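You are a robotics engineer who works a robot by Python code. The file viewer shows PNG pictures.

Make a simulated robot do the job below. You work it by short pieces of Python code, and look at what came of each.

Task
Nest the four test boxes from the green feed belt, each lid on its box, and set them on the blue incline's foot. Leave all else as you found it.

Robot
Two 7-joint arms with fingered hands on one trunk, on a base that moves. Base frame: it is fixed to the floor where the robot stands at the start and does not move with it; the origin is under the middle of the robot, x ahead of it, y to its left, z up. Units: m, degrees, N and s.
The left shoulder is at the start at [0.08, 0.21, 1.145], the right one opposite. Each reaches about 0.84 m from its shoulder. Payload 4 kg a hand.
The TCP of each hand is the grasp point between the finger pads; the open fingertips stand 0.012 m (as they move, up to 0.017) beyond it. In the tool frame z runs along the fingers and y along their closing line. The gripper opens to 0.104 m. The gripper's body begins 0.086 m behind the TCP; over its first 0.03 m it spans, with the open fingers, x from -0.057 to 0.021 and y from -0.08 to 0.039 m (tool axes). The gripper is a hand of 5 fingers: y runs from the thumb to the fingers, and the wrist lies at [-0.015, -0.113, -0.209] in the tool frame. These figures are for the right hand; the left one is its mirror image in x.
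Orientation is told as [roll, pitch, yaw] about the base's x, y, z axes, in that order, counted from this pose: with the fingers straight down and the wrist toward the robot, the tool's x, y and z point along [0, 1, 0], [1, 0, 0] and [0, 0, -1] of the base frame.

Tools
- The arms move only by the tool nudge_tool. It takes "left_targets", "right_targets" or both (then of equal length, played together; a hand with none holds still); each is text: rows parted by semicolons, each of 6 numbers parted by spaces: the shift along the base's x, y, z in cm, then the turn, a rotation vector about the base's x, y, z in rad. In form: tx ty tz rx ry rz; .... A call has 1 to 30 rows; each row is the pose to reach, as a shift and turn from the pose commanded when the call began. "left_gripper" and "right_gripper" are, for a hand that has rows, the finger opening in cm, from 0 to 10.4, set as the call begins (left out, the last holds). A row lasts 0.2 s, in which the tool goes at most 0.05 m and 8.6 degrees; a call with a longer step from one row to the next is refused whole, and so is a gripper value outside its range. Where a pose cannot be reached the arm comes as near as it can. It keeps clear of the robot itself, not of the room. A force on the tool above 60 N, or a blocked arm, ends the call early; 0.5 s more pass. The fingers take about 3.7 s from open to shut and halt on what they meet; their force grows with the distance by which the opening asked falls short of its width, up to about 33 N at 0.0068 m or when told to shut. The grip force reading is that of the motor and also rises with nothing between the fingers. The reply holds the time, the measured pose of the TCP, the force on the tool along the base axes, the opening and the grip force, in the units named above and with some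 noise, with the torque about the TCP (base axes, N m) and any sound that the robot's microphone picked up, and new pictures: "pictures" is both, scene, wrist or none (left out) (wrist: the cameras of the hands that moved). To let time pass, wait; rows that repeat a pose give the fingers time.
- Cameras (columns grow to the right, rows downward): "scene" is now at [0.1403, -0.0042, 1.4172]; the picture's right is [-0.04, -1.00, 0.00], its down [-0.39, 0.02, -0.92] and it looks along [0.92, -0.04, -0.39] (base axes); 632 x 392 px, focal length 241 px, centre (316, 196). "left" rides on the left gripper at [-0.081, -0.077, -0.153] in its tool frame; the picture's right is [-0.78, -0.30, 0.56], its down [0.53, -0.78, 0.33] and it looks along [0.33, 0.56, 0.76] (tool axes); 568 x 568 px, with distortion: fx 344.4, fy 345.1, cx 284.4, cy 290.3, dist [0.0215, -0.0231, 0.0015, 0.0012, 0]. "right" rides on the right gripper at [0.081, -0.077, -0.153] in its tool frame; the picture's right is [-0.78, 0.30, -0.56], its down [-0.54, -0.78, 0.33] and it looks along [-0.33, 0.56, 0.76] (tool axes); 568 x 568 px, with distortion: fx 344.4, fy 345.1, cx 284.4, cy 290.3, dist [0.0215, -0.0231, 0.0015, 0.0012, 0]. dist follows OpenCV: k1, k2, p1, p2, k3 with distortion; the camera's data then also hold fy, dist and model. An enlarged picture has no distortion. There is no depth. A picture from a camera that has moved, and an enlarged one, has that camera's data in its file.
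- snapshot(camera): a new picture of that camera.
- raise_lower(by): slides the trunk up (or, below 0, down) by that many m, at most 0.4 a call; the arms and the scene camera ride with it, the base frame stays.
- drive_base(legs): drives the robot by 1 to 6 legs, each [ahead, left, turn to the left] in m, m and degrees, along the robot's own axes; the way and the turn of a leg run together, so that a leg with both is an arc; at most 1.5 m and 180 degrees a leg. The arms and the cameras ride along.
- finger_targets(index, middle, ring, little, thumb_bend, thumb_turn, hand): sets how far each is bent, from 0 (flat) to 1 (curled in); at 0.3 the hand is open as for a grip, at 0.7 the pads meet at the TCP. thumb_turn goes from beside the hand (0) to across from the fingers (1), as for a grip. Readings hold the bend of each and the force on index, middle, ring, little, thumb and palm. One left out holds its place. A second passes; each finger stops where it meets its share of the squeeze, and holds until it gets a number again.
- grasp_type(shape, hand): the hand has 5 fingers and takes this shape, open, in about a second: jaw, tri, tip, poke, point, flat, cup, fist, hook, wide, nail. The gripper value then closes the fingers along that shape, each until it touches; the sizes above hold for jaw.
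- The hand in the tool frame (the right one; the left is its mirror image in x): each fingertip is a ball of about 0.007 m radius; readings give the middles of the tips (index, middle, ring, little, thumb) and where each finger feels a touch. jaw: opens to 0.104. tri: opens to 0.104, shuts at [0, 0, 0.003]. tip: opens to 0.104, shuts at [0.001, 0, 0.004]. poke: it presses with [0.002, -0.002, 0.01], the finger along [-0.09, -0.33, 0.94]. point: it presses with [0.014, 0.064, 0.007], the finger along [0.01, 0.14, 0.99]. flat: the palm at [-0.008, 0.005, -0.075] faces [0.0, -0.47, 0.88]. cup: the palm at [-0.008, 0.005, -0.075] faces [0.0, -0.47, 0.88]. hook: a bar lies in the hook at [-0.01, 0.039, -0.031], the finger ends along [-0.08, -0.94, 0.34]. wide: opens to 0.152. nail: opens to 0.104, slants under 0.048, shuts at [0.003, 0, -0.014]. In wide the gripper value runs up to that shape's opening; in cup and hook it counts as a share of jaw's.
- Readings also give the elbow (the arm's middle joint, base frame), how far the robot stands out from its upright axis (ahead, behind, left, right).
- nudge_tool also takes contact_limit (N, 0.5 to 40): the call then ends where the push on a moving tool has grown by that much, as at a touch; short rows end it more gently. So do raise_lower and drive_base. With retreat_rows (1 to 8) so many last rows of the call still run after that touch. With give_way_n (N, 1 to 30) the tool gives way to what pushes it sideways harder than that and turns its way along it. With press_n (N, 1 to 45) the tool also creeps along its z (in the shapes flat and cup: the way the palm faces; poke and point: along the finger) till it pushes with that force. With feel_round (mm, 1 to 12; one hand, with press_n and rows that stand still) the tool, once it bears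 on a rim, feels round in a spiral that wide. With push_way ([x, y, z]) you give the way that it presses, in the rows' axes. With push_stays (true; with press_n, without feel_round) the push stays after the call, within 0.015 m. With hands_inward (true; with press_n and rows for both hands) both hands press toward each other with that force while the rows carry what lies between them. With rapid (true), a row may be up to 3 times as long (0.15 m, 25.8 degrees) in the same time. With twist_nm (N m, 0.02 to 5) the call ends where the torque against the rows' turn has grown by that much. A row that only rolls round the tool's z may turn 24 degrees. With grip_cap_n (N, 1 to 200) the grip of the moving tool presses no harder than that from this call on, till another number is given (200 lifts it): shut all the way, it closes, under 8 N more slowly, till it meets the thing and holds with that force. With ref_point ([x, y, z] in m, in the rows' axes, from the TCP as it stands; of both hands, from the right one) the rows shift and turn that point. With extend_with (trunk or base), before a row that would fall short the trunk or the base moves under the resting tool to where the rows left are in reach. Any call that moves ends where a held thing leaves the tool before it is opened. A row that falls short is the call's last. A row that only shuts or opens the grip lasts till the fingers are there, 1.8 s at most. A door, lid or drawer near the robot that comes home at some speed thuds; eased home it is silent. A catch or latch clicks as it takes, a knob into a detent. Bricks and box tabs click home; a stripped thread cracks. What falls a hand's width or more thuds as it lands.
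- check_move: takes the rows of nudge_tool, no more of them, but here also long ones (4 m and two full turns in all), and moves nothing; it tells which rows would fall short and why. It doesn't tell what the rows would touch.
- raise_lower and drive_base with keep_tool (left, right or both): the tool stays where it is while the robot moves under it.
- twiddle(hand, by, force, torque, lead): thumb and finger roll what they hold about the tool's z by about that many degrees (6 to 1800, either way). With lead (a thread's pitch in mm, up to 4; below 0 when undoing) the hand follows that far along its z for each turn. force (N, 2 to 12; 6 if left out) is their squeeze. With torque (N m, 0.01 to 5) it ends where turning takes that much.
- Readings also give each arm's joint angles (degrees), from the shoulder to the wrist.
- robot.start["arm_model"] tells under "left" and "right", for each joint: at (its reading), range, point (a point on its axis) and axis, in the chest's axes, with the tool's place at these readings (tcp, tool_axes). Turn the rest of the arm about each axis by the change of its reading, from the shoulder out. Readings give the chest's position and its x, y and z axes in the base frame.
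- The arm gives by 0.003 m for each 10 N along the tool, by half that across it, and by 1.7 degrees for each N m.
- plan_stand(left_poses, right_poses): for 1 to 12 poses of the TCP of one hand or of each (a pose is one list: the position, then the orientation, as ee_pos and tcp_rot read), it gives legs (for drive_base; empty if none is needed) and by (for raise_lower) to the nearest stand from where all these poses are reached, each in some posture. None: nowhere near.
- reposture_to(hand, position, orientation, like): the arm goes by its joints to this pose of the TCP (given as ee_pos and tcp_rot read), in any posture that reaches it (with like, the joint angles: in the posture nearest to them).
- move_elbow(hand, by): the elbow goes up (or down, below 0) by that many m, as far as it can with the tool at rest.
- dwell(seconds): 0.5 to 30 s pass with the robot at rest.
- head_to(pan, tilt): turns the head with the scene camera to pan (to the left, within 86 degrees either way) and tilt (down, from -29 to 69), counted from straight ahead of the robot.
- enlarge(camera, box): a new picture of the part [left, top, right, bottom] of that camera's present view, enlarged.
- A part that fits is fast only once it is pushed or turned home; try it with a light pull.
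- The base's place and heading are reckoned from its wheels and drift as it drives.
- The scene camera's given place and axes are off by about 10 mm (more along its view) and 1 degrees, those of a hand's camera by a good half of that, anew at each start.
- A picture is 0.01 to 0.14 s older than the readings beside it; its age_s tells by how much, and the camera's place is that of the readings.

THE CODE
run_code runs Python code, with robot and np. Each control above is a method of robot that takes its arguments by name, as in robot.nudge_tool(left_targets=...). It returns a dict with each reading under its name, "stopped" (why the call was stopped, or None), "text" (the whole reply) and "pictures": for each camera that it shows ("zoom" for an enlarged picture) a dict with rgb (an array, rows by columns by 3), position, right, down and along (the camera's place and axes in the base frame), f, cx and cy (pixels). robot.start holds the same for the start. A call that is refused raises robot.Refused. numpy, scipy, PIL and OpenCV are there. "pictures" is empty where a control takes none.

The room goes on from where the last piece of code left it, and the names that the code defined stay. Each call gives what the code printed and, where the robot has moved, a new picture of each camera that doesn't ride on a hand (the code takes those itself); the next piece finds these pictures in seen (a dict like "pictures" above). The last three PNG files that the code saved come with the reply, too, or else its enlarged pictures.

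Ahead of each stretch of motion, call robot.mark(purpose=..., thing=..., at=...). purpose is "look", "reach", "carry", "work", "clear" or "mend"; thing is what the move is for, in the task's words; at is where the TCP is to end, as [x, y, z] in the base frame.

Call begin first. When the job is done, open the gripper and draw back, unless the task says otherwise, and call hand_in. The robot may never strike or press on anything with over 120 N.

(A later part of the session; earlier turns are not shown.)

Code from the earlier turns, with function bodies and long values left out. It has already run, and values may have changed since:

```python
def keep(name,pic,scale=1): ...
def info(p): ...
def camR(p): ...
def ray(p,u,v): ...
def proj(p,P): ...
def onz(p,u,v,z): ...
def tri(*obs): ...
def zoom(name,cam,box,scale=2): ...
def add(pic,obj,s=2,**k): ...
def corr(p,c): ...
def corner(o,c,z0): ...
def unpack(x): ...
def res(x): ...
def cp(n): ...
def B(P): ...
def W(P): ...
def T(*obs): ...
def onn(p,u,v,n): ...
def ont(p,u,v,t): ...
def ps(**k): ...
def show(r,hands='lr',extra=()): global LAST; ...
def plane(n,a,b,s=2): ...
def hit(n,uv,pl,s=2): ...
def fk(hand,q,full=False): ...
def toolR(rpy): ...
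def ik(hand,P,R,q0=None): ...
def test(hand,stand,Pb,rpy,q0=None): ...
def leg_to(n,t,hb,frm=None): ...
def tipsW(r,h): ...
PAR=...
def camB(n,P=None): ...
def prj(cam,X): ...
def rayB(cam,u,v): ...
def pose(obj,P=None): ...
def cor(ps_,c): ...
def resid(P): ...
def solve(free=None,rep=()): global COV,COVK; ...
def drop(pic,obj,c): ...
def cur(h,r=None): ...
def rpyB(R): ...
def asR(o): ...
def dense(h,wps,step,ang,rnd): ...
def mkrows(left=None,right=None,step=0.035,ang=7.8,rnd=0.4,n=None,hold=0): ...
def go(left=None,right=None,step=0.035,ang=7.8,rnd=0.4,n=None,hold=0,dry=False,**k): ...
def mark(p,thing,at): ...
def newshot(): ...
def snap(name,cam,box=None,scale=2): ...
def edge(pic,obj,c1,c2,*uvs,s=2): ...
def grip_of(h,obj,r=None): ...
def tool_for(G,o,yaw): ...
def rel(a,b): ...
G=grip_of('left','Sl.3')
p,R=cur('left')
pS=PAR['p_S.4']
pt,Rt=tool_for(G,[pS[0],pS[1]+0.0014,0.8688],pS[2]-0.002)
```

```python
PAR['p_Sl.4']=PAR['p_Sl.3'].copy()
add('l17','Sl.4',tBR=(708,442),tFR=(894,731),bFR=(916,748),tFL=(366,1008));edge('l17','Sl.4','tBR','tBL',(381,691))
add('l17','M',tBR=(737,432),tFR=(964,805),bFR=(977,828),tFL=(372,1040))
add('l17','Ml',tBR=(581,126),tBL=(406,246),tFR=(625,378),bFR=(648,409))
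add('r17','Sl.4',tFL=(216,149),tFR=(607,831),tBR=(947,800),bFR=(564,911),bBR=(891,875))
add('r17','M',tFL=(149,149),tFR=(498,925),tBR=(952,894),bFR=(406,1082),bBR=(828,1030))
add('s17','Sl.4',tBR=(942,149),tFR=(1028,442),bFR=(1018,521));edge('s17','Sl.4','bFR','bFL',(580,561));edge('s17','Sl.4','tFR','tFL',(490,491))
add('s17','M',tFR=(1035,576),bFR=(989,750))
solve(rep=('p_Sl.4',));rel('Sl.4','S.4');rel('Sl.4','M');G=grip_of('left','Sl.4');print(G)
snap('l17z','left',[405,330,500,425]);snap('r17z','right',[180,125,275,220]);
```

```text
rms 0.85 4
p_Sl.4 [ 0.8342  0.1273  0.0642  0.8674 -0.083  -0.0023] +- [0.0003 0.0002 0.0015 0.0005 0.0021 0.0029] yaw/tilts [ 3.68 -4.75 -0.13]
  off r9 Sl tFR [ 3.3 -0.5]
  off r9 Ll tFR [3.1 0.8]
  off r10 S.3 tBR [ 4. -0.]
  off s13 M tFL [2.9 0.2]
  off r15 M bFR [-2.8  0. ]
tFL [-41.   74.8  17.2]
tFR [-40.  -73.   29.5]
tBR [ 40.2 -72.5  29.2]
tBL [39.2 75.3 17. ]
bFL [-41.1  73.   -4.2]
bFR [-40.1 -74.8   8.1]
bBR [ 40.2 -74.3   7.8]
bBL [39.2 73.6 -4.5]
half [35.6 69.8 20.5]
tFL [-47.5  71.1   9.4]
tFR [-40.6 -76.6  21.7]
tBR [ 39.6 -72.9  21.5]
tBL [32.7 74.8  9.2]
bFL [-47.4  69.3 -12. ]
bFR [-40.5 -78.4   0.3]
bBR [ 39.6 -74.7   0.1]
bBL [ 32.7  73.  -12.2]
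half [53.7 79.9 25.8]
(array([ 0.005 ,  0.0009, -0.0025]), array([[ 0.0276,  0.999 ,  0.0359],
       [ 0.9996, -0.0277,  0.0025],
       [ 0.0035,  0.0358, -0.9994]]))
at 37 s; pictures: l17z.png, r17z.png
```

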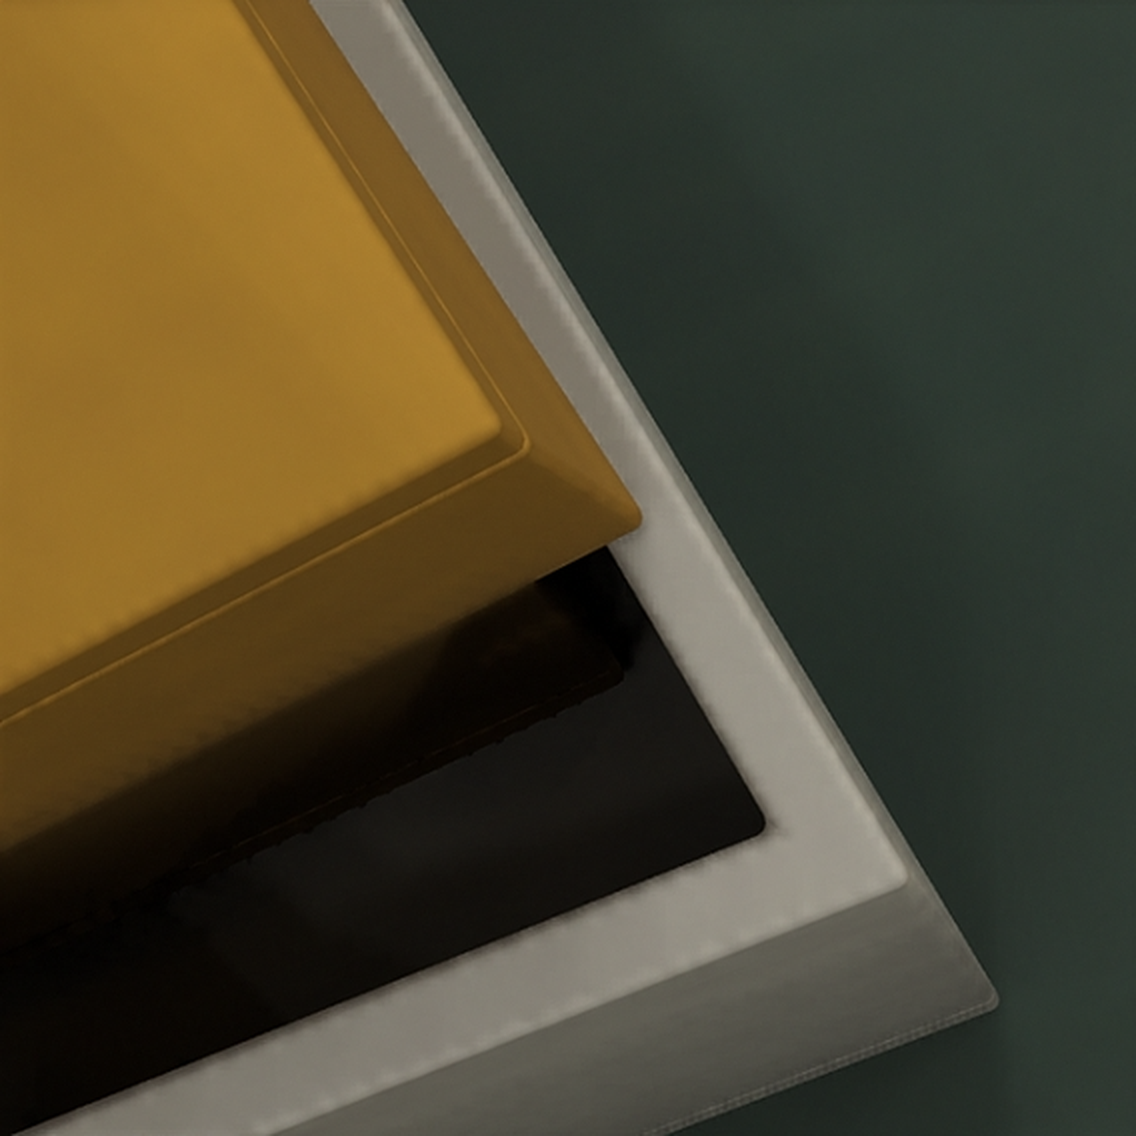

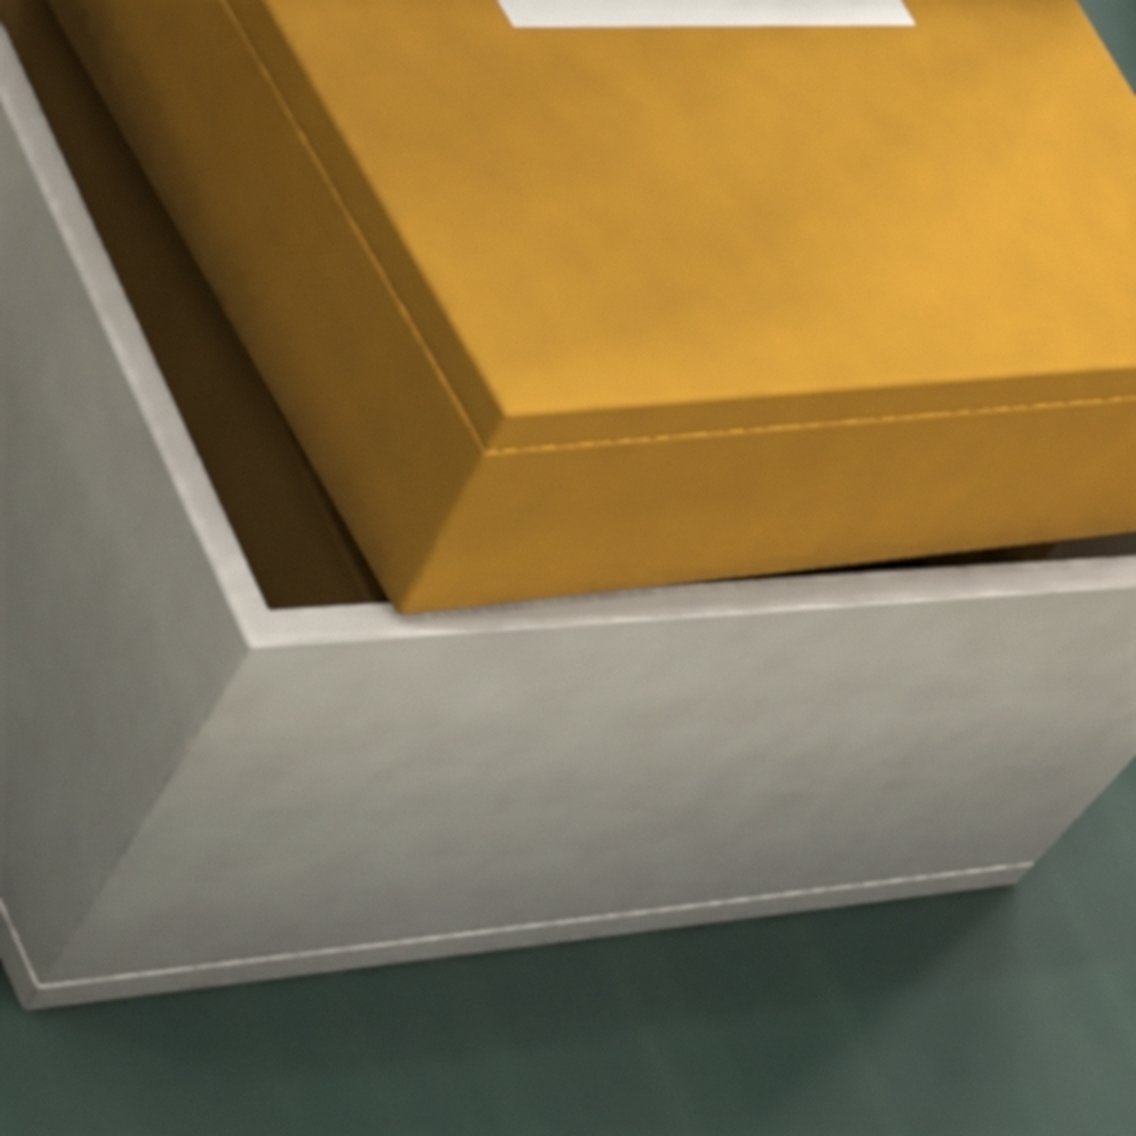

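```python
def nud(h,steps,**k):
    rows='; '.join(' '.join('%.4f'%v for v in np.r_[W(np.array(s[:3])/10),W(np.radians(s[3:] if len(s)>3 else [0,0,0]))]) for s in steps)
    r=robot.nudge_tool(**{h+'_targets':rows},**k);show(r,h[0]);return r
r=nud('left',[[0.4,1.3,0.2,0,0,-0.3],[0.7,2.5,0.2,0,0,-0.5],[0.7,2.5,0.2,0,0,-0.5],[0.7,2.5,0.2,0,0,-0.5]])
snap('l18','left');snap('l18z','left',[405,330,500,425]);snap('r18','right',[110,0,320,220]);
```

```text
t 37.6 stopped: None base [0.2458, 0.1522, -13.8] chest [0.2448, 0.1454, 1.1448]
left B [0.8355 0.1232 0.8639] rot [-2.3, 0.0, -13.4] F [ 0.3  0.1 -0.3] Tq [-0.04, 0.0, 0.0] gap 0.0758 gf 10.1 [4.5, 3.6, 1.4, 0.0, 9.5, 0.1]
   elbow [0.4938 0.314  0.9706] q [-27.2, 57.9, -12.7, 49.9, -9.6, -75.7, 38.1]
   tips [[-0.0064, 0.0452, 0.0042], [0.0112, 0.0457, 0.004], [0.0275, 0.0456, 0.0004], [0.0427, 0.0432, -0.0126], [0.0002, -0.0446, 0.0026]] [0.4, 0.4, 0.41, 0.45, 0.42, 0.99]
  + left_mean force [0.42, 0.12, -0.35]
  + left_touch [[-0.0065, 0.041, 0.0032], [0.0114, 0.041, 0.0038], [0.028, 0.0403, 0.0002], None, [0.0008, -0.0402, 0.0025]]
  + right_mean force [0.04, -0.29, 0.0]
  + left joints allow a turn about the tool's z of [80.0, -40.0]
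at 38 s; pictures: scene, l18.png, l18z.png, r18.png
```

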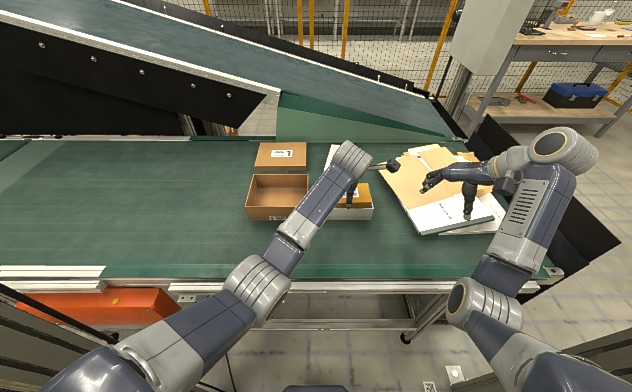

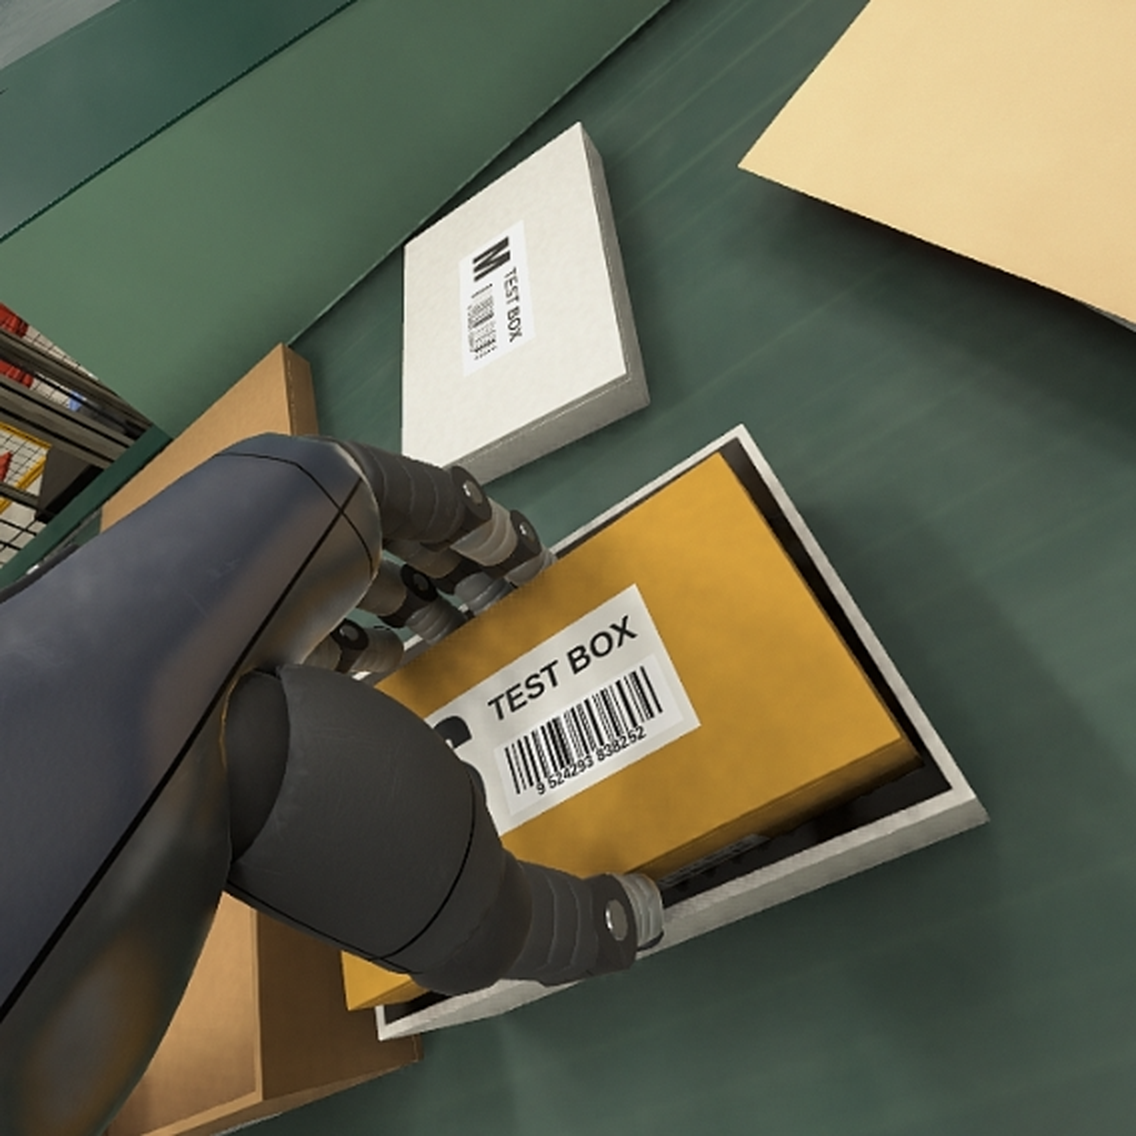

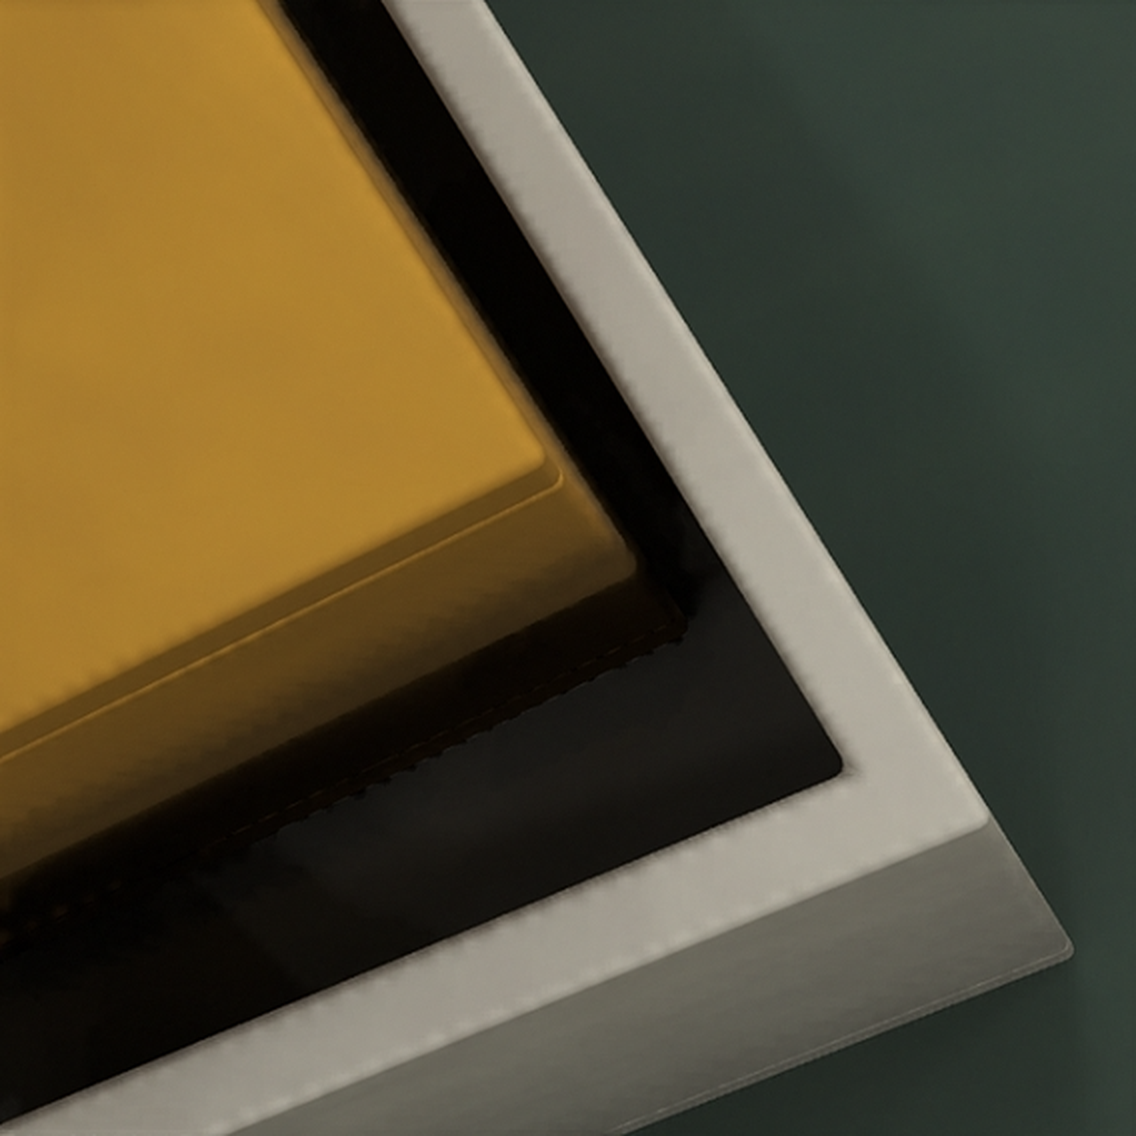

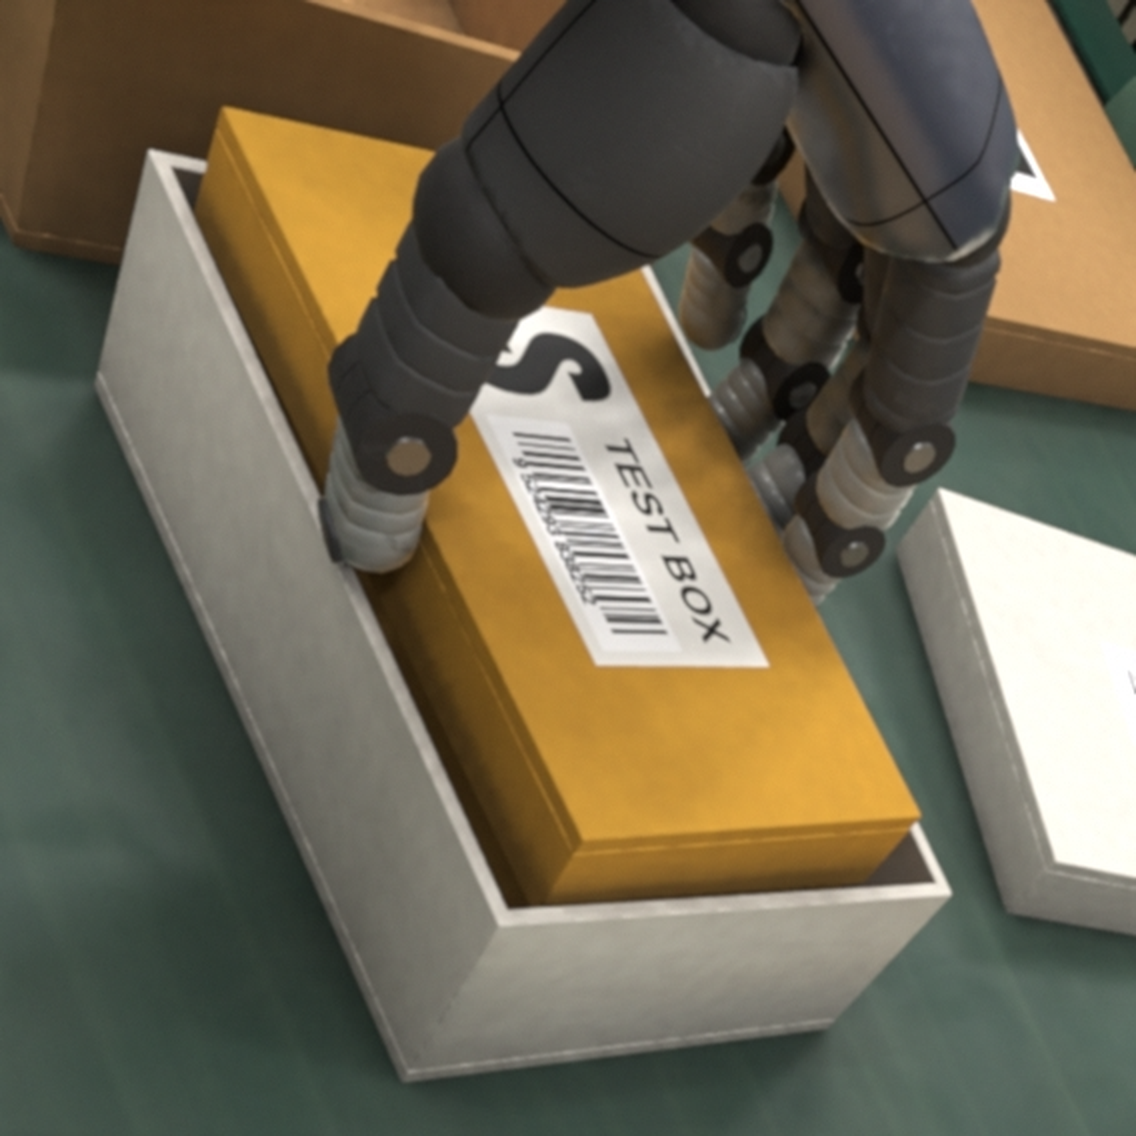

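```python
PAR['p_Sl.5']=PAR['p_Sl.3'].copy()
add('l18','Sl.5',tBR=(720,451),tFR=(902,738),tFL=(349,1010));edge('l18','Sl.5','tBR','tBL',(373,686))
add('l18','M',tBR=(742,424),tFR=(976,797),bFR=(990,820),tFL=(380,1040))
add('l18','Ml',tBR=(580,122),tBL=(405,245),tFR=(627,373),bFR=(650,402))
add('l18z','Sl.5',tFR=(548,457),bFR=(640,572));add('l18z','M',tFR=(993,822),bFR=(1076,952))
add('r18','Sl.5',tFL=(223,106),tFR=(583,840),tBR=(923,817))
add('r18','M',tFL=(149,149),tFR=(498,925),tBR=(952,894),bFR=(406,1082),bBR=(828,1030))
solve(rep=('p_Sl.5',));rel('Sl.5','S.4');rel('Sl.5','M');G=grip_of('left','Sl.5');print(G)
print('S bFR predicted',prj(camB('l18z'),cor(pose('S.4'),'bFR'))*2)
```

```text
rms 0.84 4
p_Sl.5 [0.8344 0.1293 0.0516 0.8669 0.0018 0.0095] +- [0.0003 0.0002 0.0014 0.0005 0.0018 0.0022] yaw/tilts [2.96 0.11 0.54]
  off r9 Sl tFR [ 3.2 -0.5]
  off r9 Ll tFR [3.1 0.8]
  off r10 S.3 tBR [ 4.  -0.1]
  off s13 M tFL [2.8 0.2]
  off r15 M bFR [-2.8  0.1]
tFL [-39.7  77.6  23.2]
tFR [-40.5 -70.7  22.9]
tBR [ 39.7 -71.2  22.1]
tBL [40.6 77.1 22.5]
bFL [-39.9  77.6   1.7]
bFR [-40.7 -70.7   1.3]
bBR [ 39.5 -71.1   0.6]
bBL [40.4 77.2  0.9]
half [35.6 69.8 20.5]
tFL [-46.3  73.9  15.4]
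tFR [-41.2 -74.3  15.1]
tBR [ 39.  -71.6  14.3]
tBL [34.  76.6 14.7]
bFL [-46.5  73.9  -6.1]
bFR [-41.4 -74.3  -6.4]
bBR [ 38.8 -71.5  -7.2]
bBL [33.7 76.7 -6.8]
half [53.7 79.9 25.8]
(array([ 0.006 , -0.0008, -0.0032]), array([[ 0.0223,  0.9989, -0.0423],
       [ 0.9997, -0.0219,  0.0094],
       [ 0.0085, -0.0424, -0.9991]]))
S bFR predicted [[682.0013 619.614 ]]
at 38 s; pictures: none, as the robot has not moved
```

```python
p,R=cur('left');mark('carry','S lid',p+[0,-0.0028,-0.003])
r=nud('left',[[0,-1.4,0],[0,-2.8,0],[0,-2.8,-0.3],[0,-2.8,-1.6],[0,-2.8,-2.8],[0,-2.8,-2.8],[0,-2.8,-2.8]],contact_limit=4)
snap('l19','left');snap('l19z','left',[405,330,500,425]);snap('r19','right',[110,0,320,220]);
```

```text
t 39.2 stopped: None base [0.2458, 0.1523, -13.8] chest [0.2447, 0.1454, 1.1448]
left B [0.8359 0.1209 0.8614] rot [-2.3, 0.0, -13.4] F [ 0.6 -0.3  1.3] Tq [-0.02, 0.03, -0.01] gap 0.0758 gf 10.0 [4.4, 3.7, 1.5, 0.1, 9.4, 0.0]
   elbow [0.493  0.3143 0.9726] q [-27.4, 58.4, -12.7, 48.8, -9.6, -75.2, 38.4]
   tips [[-0.0064, 0.0452, 0.0042], [0.0112, 0.0457, 0.004], [0.0275, 0.0456, 0.0004], [0.0427, 0.0432, -0.0126], [0.0002, -0.0446, 0.0026]] [0.4, 0.4, 0.41, 0.45, 0.42, 0.99]
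  + left_mean force [0.27, -0.36, 0.87]
  + left_touch [[-0.0061, 0.0417, 0.004], [0.0109, 0.0405, 0.003], [0.0277, 0.0401, -0.0002], None, [-0.0007, -0.0391, 0.002]]
  + right_mean force [0.01, -0.28, 0.51]
  + left joints allow a turn about the tool's z of [80.0, -40.0]
at 39 s; pictures: scene, l19.png, l19z.png, r19.png
```

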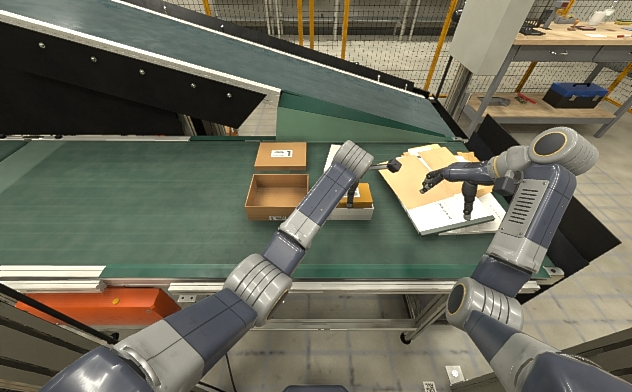

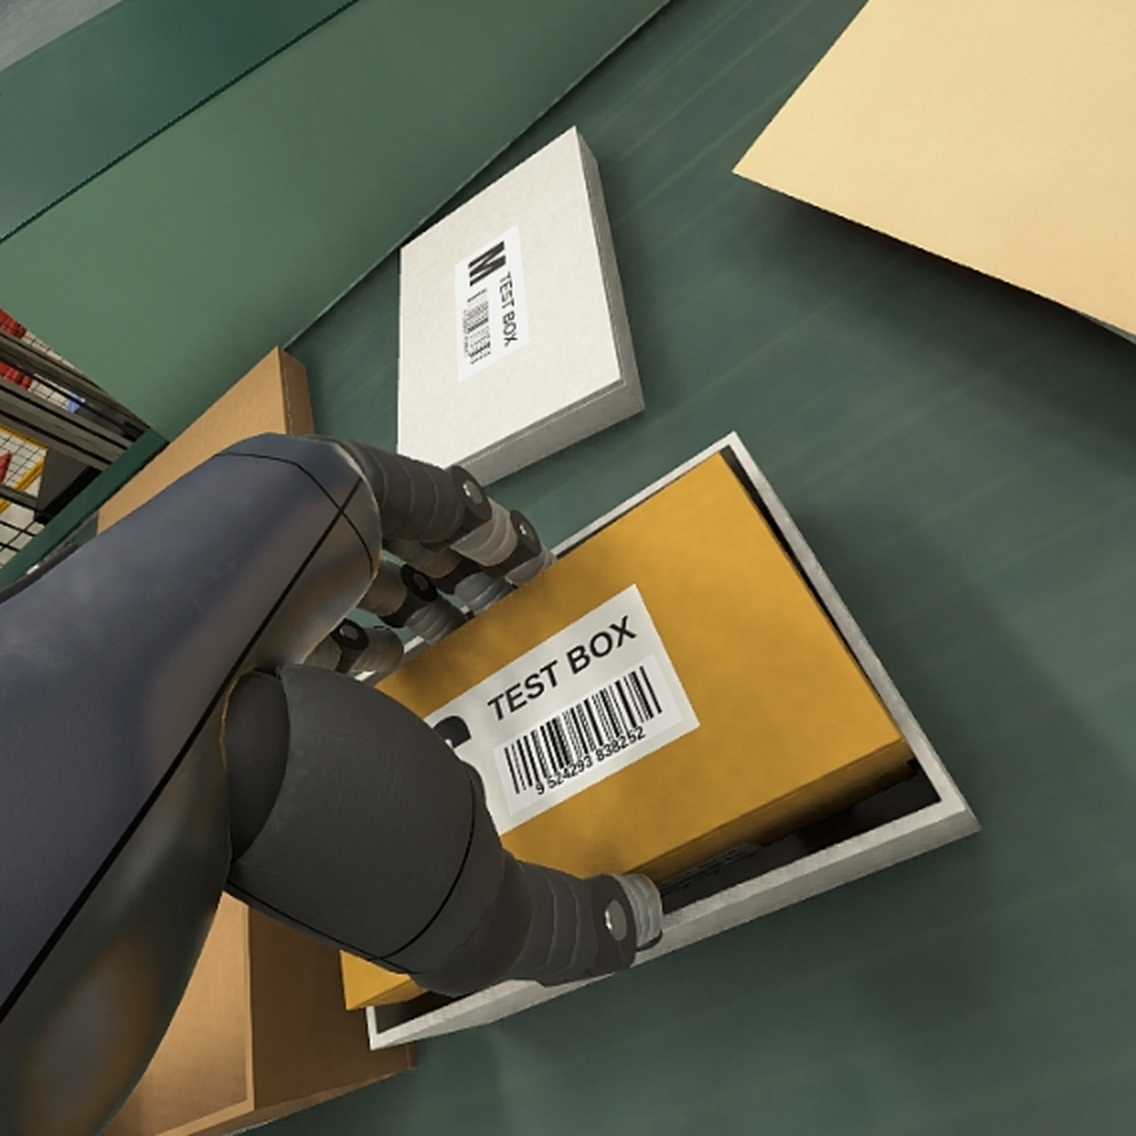

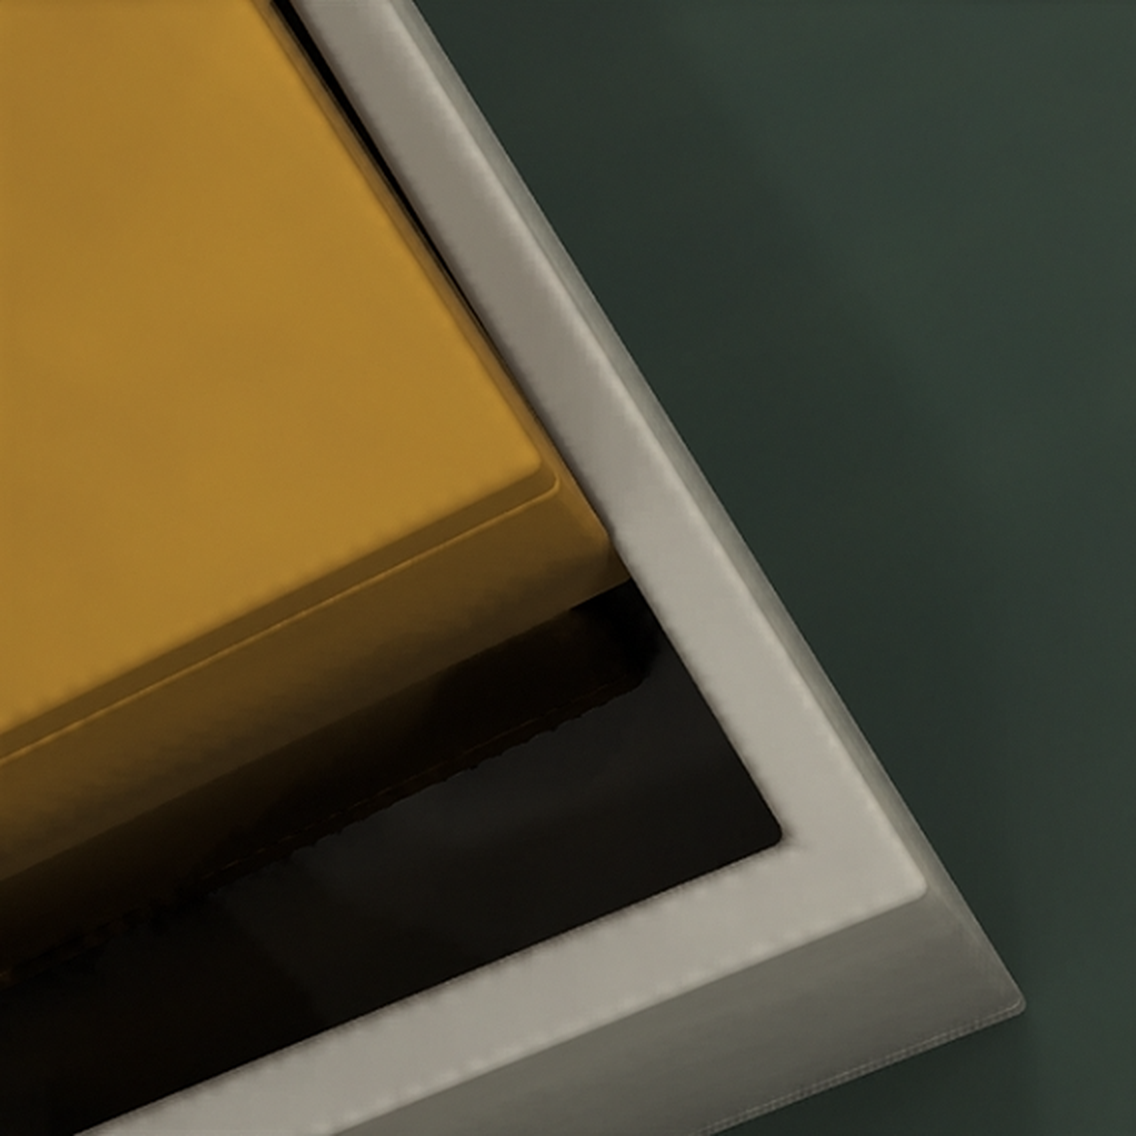

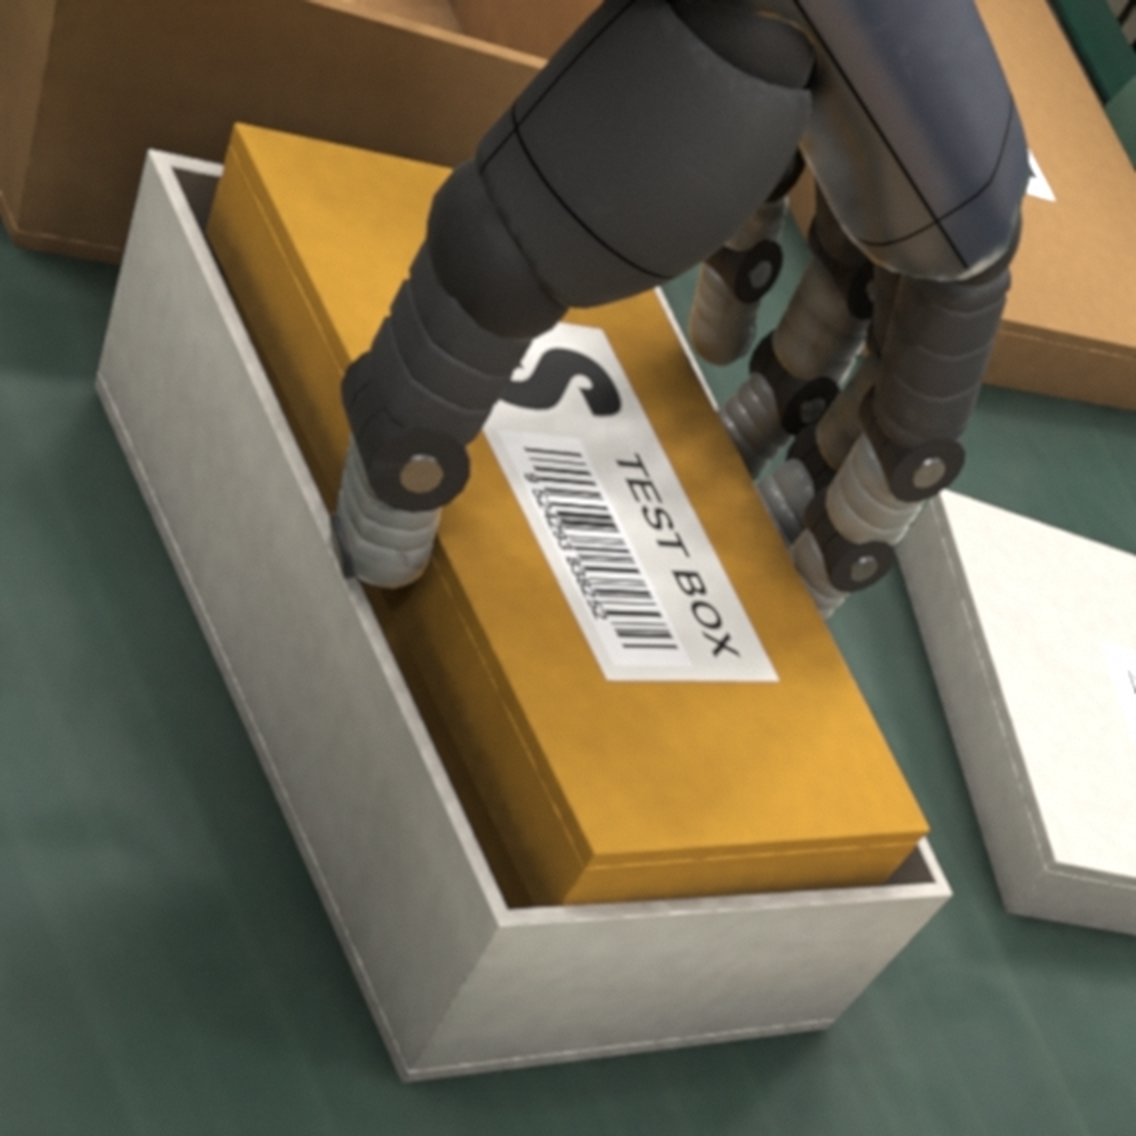

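```python
PAR['p_Sl.6']=PAR['p_Sl.5'].copy()
add('l19','Sl.6',tBR=(719,451),tFR=(901,739),tFL=(347,1010));edge('l19','Sl.6','tBR','tBL',(373,686))
add('l19','M',tBR=(734,431),tFR=(966,807),bFR=(981,829),tFL=(371,1050))
add('l19','Ml',tBR=(574,126),tBL=(401,249),tFR=(621,378),bFR=(644,409))
add('l19z','Sl.6',tFR=(542,465));add('l19z','M',tFR=(931,890),bFR=(1028,1008))
add('r19','Sl.6',tFL=(236,123),tFR=(594,856),tBR=(931,830))
add('r19','M',tFL=(149,149),tFR=(498,925),tBR=(952,894),bFR=(406,1082),bBR=(828,1030))
solve(rep=('p_Sl.6',));rel('Sl.6','S.4');rel('Sl.6','M')
```

```text
rms 0.84 4
p_Sl.6 [0.8358 0.1268 0.0498 0.8663 0.0013 0.0043] +- [0.0003 0.0002 0.0015 0.0005 0.0028 0.0042] yaw/tilts [2.85 0.08 0.25]
  off r9 Sl tFR [ 3.2 -0.6]
  off r9 Ll tFR [3.1 0.8]
  off r10 S.3 tBR [ 4.  -0.1]
  off s13 M tFL [2.8 0.2]
  off r15 M bFR [-2.8  0.1]
tFL [-38.4  75.   22.4]
tFR [-39.5 -73.3  22.1]
tBR [ 40.7 -73.9  21.8]
tBL [41.9 74.4 22. ]
bFL [-38.5  75.1   0.8]
bFR [-39.6 -73.2   0.6]
bBR [ 40.6 -73.8   0.3]
bBL [41.8 74.5  0.5]
half [35.6 69.8 20.5]
tFL [-44.8  71.4  14.6]
tFR [-40.1 -76.8  14.4]
tBR [ 40.2 -74.2  14. ]
tBL [35.4 74.  14.3]
bFL [-44.9  71.4  -6.9]
bFR [-40.1 -76.8  -7.1]
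bBR [ 40.1 -74.2  -7.5]
bBL [35.3 74.  -7.3]
half [53.7 79.9 25.8]
at 39 s; pictures: none, as the robot has not moved
```

```python
r=nud('left',[[-1.3,0,0,0,0,0.4]]*3)
snap('l20','left');snap('r20','right',[110,0,320,220]);snap('s20','scene',[308,172,388,222]);
```

```text
t 39.9 stopped: None base [0.2458, 0.1523, -13.8] chest [0.2447, 0.1455, 1.1448]
left B [0.8323 0.1207 0.8632] rot [-2.6, -0.2, -13.1] F [ 0.1 -0.4  1.1] Tq [0.01, 0.06, 0.01] gap 0.0758 gf 9.8 [4.5, 3.8, 1.5, 0.0, 11.4, 0.0]
   elbow [0.4907 0.3134 0.9689] q [-27.5, 57.7, -12.7, 49.8, -9.9, -75.4, 38.9]
   tips [[-0.0064, 0.0452, 0.0042], [0.0112, 0.0457, 0.004], [0.0275, 0.0456, 0.0004], [0.0427, 0.0432, -0.0126], [0.0002, -0.0446, 0.0026]] [0.4, 0.4, 0.4, 0.45, 0.42, 0.99]
  + left_mean force [0.32, 0.32, 1.41]
  + left_touch [[-0.0064, 0.0415, 0.004], [0.0112, 0.0406, 0.0043], [0.0277, 0.0399, -0.0005], None, [0.0014, -0.041, 0.0042]]
  + right_mean force [0.2, 0.02, 0.13]
  + left joints allow a turn about the tool's z of [80.0, -40.0]
at 40 s; pictures: scene, l20.png, r20.png, s20.png
```

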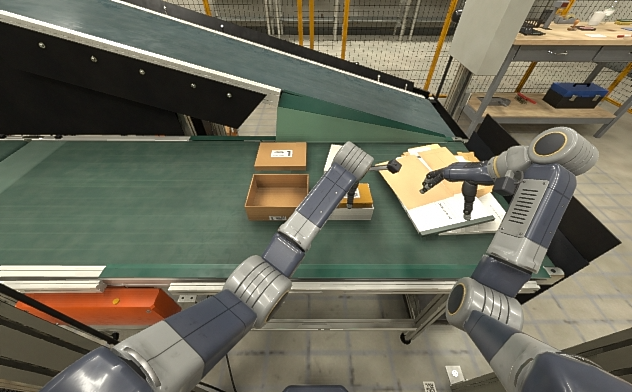

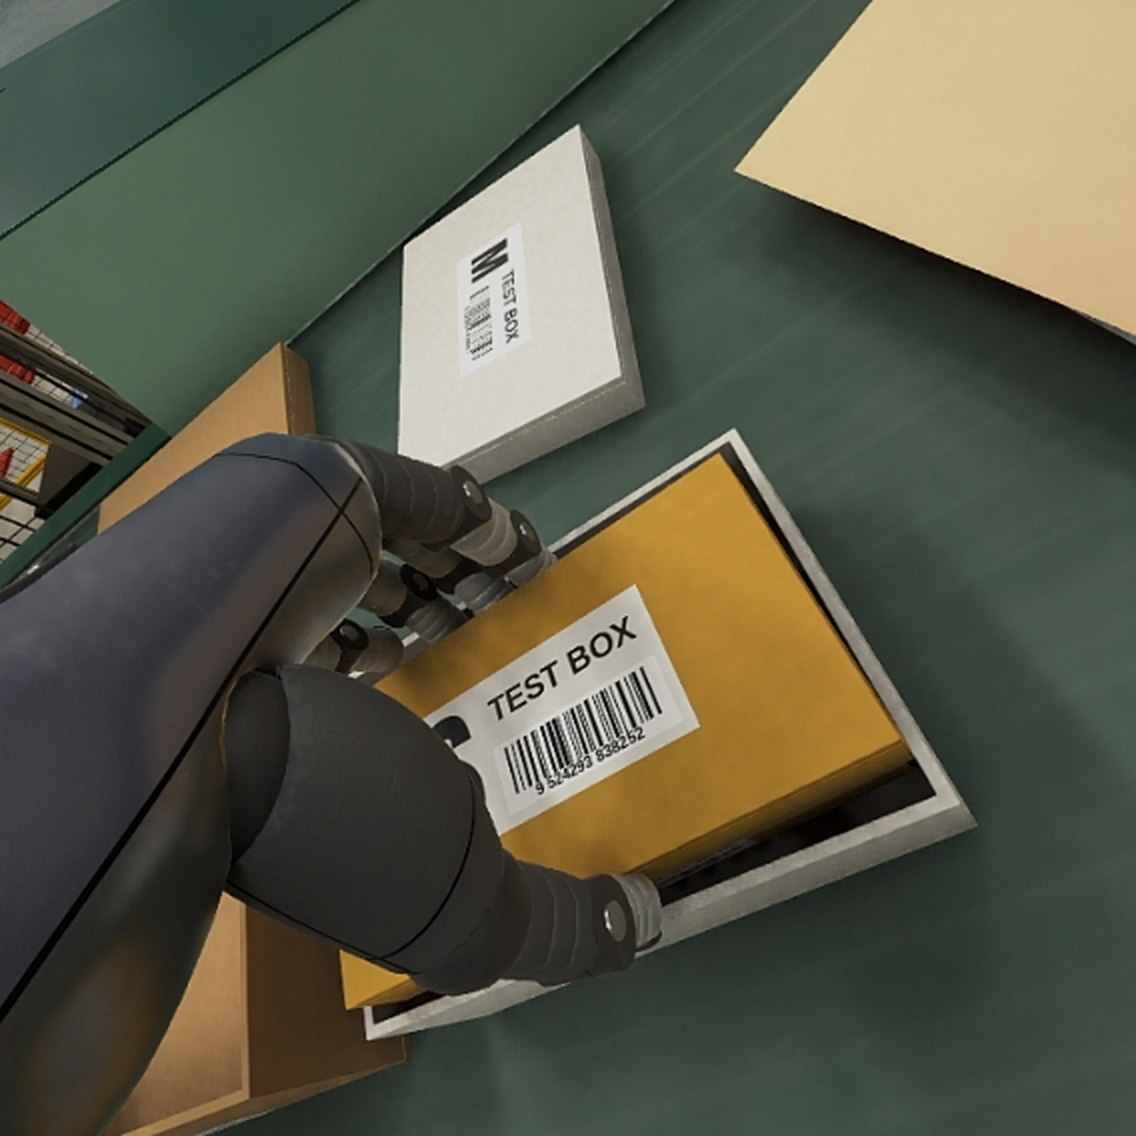

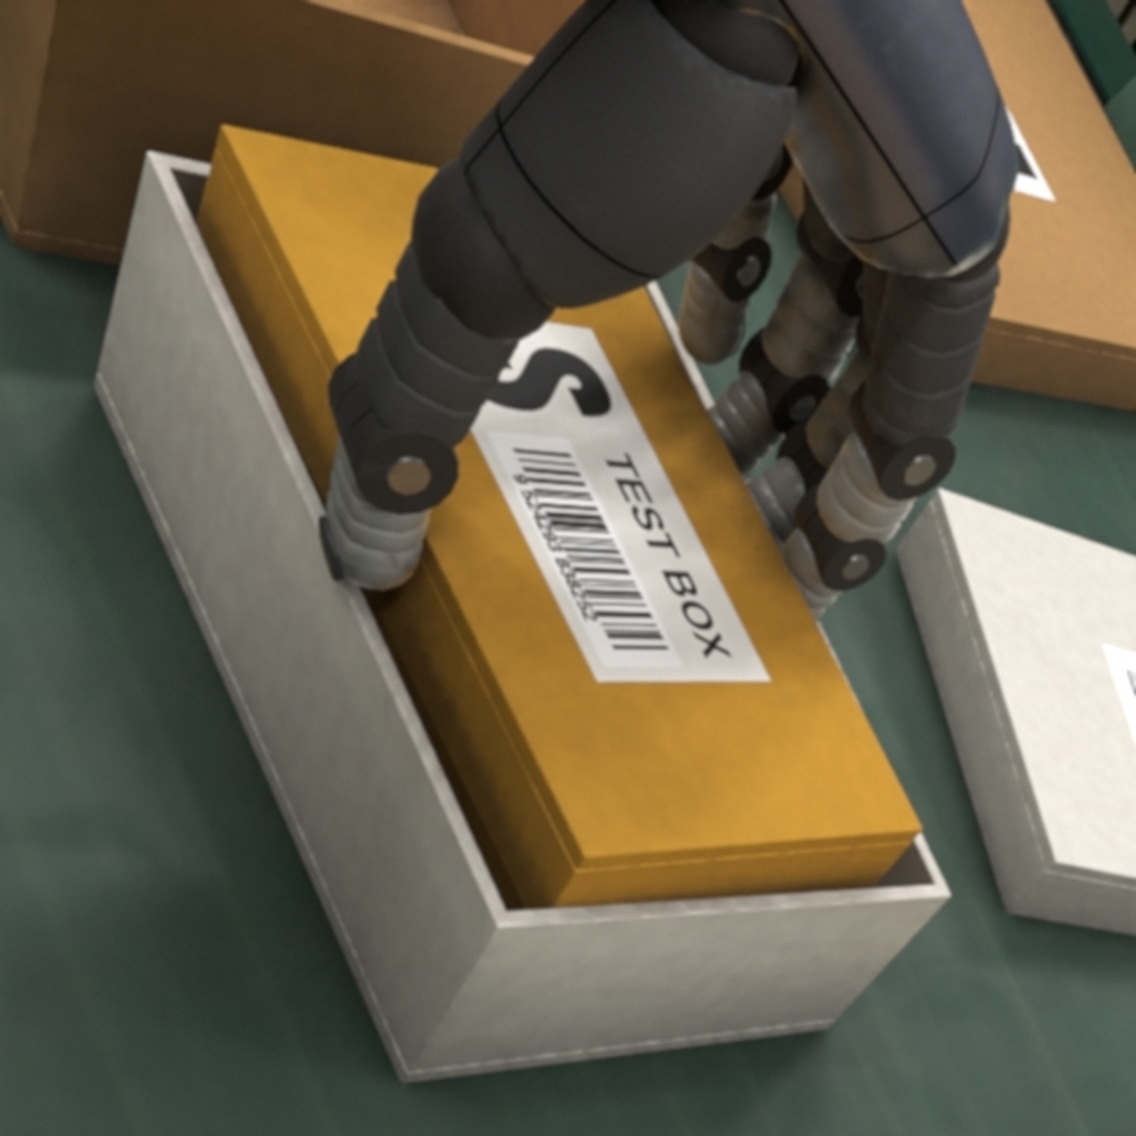

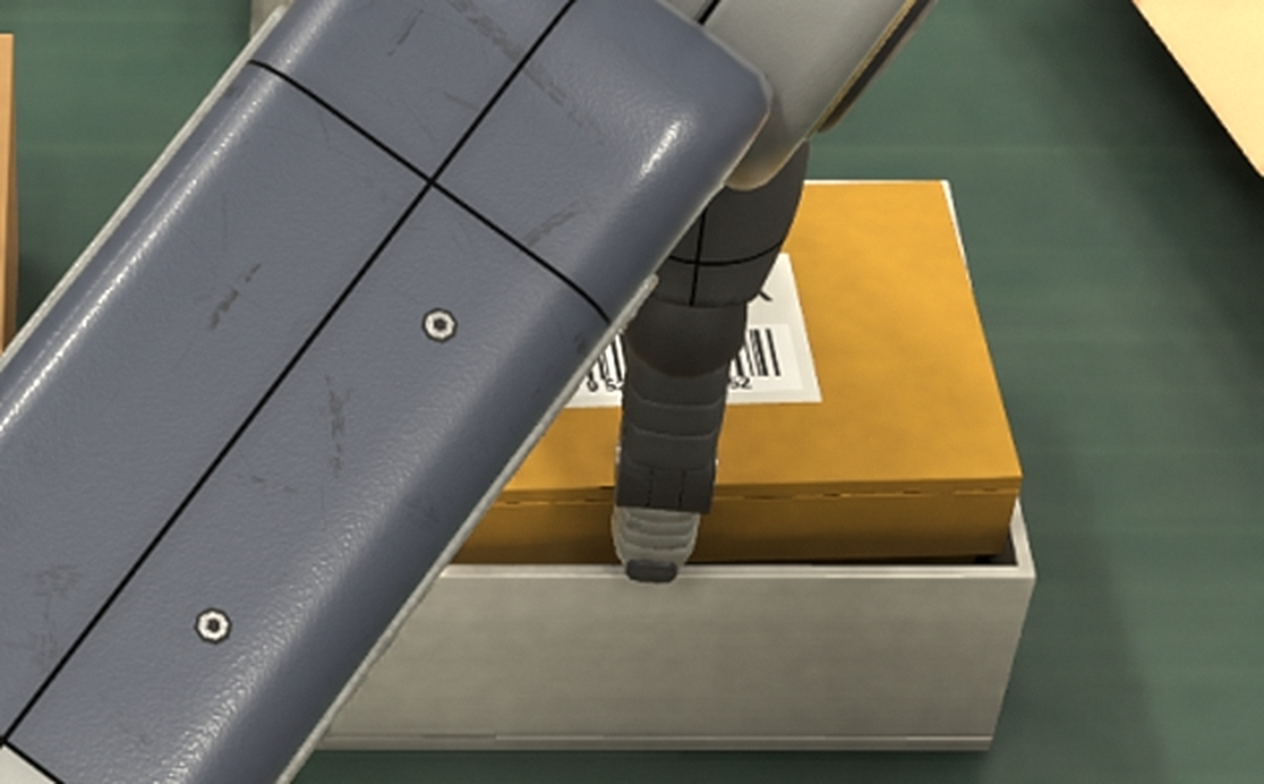

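```python
PAR['p_Sl.7']=PAR['p_Sl.6'].copy()
add('l20','Sl.7',tBR=(719,451),tFR=(901,739),tFL=(347,1010));edge('l20','Sl.7','tBR','tBL',(373,686))
add('l20','M',tBR=(734,428),tFR=(962,798),bFR=(977,824),tFL=(367,1040))
add('l20','Ml',tBR=(578,124),tBL=(403,246),tFR=(623,376),bFR=(645,406))
add('r20','Sl.7',tFL=(222,124),tFR=(583,860),tBR=(923,831))
add('r20','M',tFL=(148,150),tFR=(497,927),tBR=(951,895),bFR=(405,1083),bBR=(828,1031))
add('s20','Sl.7',tBR=(942,182),tFR=(1022,477),bFR=(1004,554));edge('s20','Sl.7','tFR','tFL',(506,487));add('s20','M',tFR=(1035,578),bFR=(989,751),tBR=(949,180))
solve(rep=('p_Sl.7',));rel('Sl.7','S.4')
```

```text
rms 0.83 3
p_Sl.7 [0.8336 0.1268 0.0534 0.8661 0.0001 0.0037] +- [0.0003 0.0002 0.0017 0.0005 0.0024 0.0034] yaw/tilts [3.06 0.01 0.21]
  off l5 S tFR [2.8 1.1]
  off r9 Sl tFR [ 3.1 -0.6]
  off r9 Ll tFR [3.1 0.8]
  off r10 S.3 tBR [ 4.  -0.1]
tFL [-40.8  75.   22.1]
tFR [-41.3 -73.3  22. ]
tBR [ 38.9 -73.6  21.7]
tBL [39.5 74.7 21.8]
bFL [-40.8  75.    0.6]
bFR [-41.4 -73.3   0.5]
bBR [ 38.8 -73.6   0.2]
bBL [39.4 74.7  0.3]
half [35.6 69.8 20.4]
at 40 s; pictures: none, as the robot has not moved
```

```python
p,R=cur('left');mark('clear','S lid',p)
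r=nud('left',[[0,0,0.6]]*3,left_gripper=8.4)
snap('l21','left');snap('r21','right',[110,0,320,220]);
```

```text
t 41.1 stopped: None base [0.2458, 0.1523, -13.8] chest [0.2447, 0.1454, 1.1448]
left B [0.8323 0.1206 0.8633] rot [-2.6, -0.2, -13.1] F [ 0.4 -0.6 -0.1] Tq [0.0, 0.02, 0.01] gap 0.083 gf 0.0 [0.0, 0.0, 0.0, 0.0, 0.1, 0.1]
   elbow [0.4907 0.3134 0.9689] q [-27.5, 57.7, -12.7, 49.8, -9.9, -75.4, 38.9]
   tips [[-0.006, 0.048, 0.0045], [0.0109, 0.05, 0.0039], [0.0287, 0.0495, 0.0002], [0.0419, 0.0463, -0.0142], [0.0004, -0.0485, 0.0029]] [0.38, 0.38, 0.38, 0.42, 0.39, 0.98]
  + left_mean force [0.16, -0.19, 0.34]
  + right_mean force [-0.5, 0.05, 0.07]
  + left joints allow a turn about the tool's z of [80.0, -40.0]
at 41 s; pictures: scene, l21.png, r21.png
```

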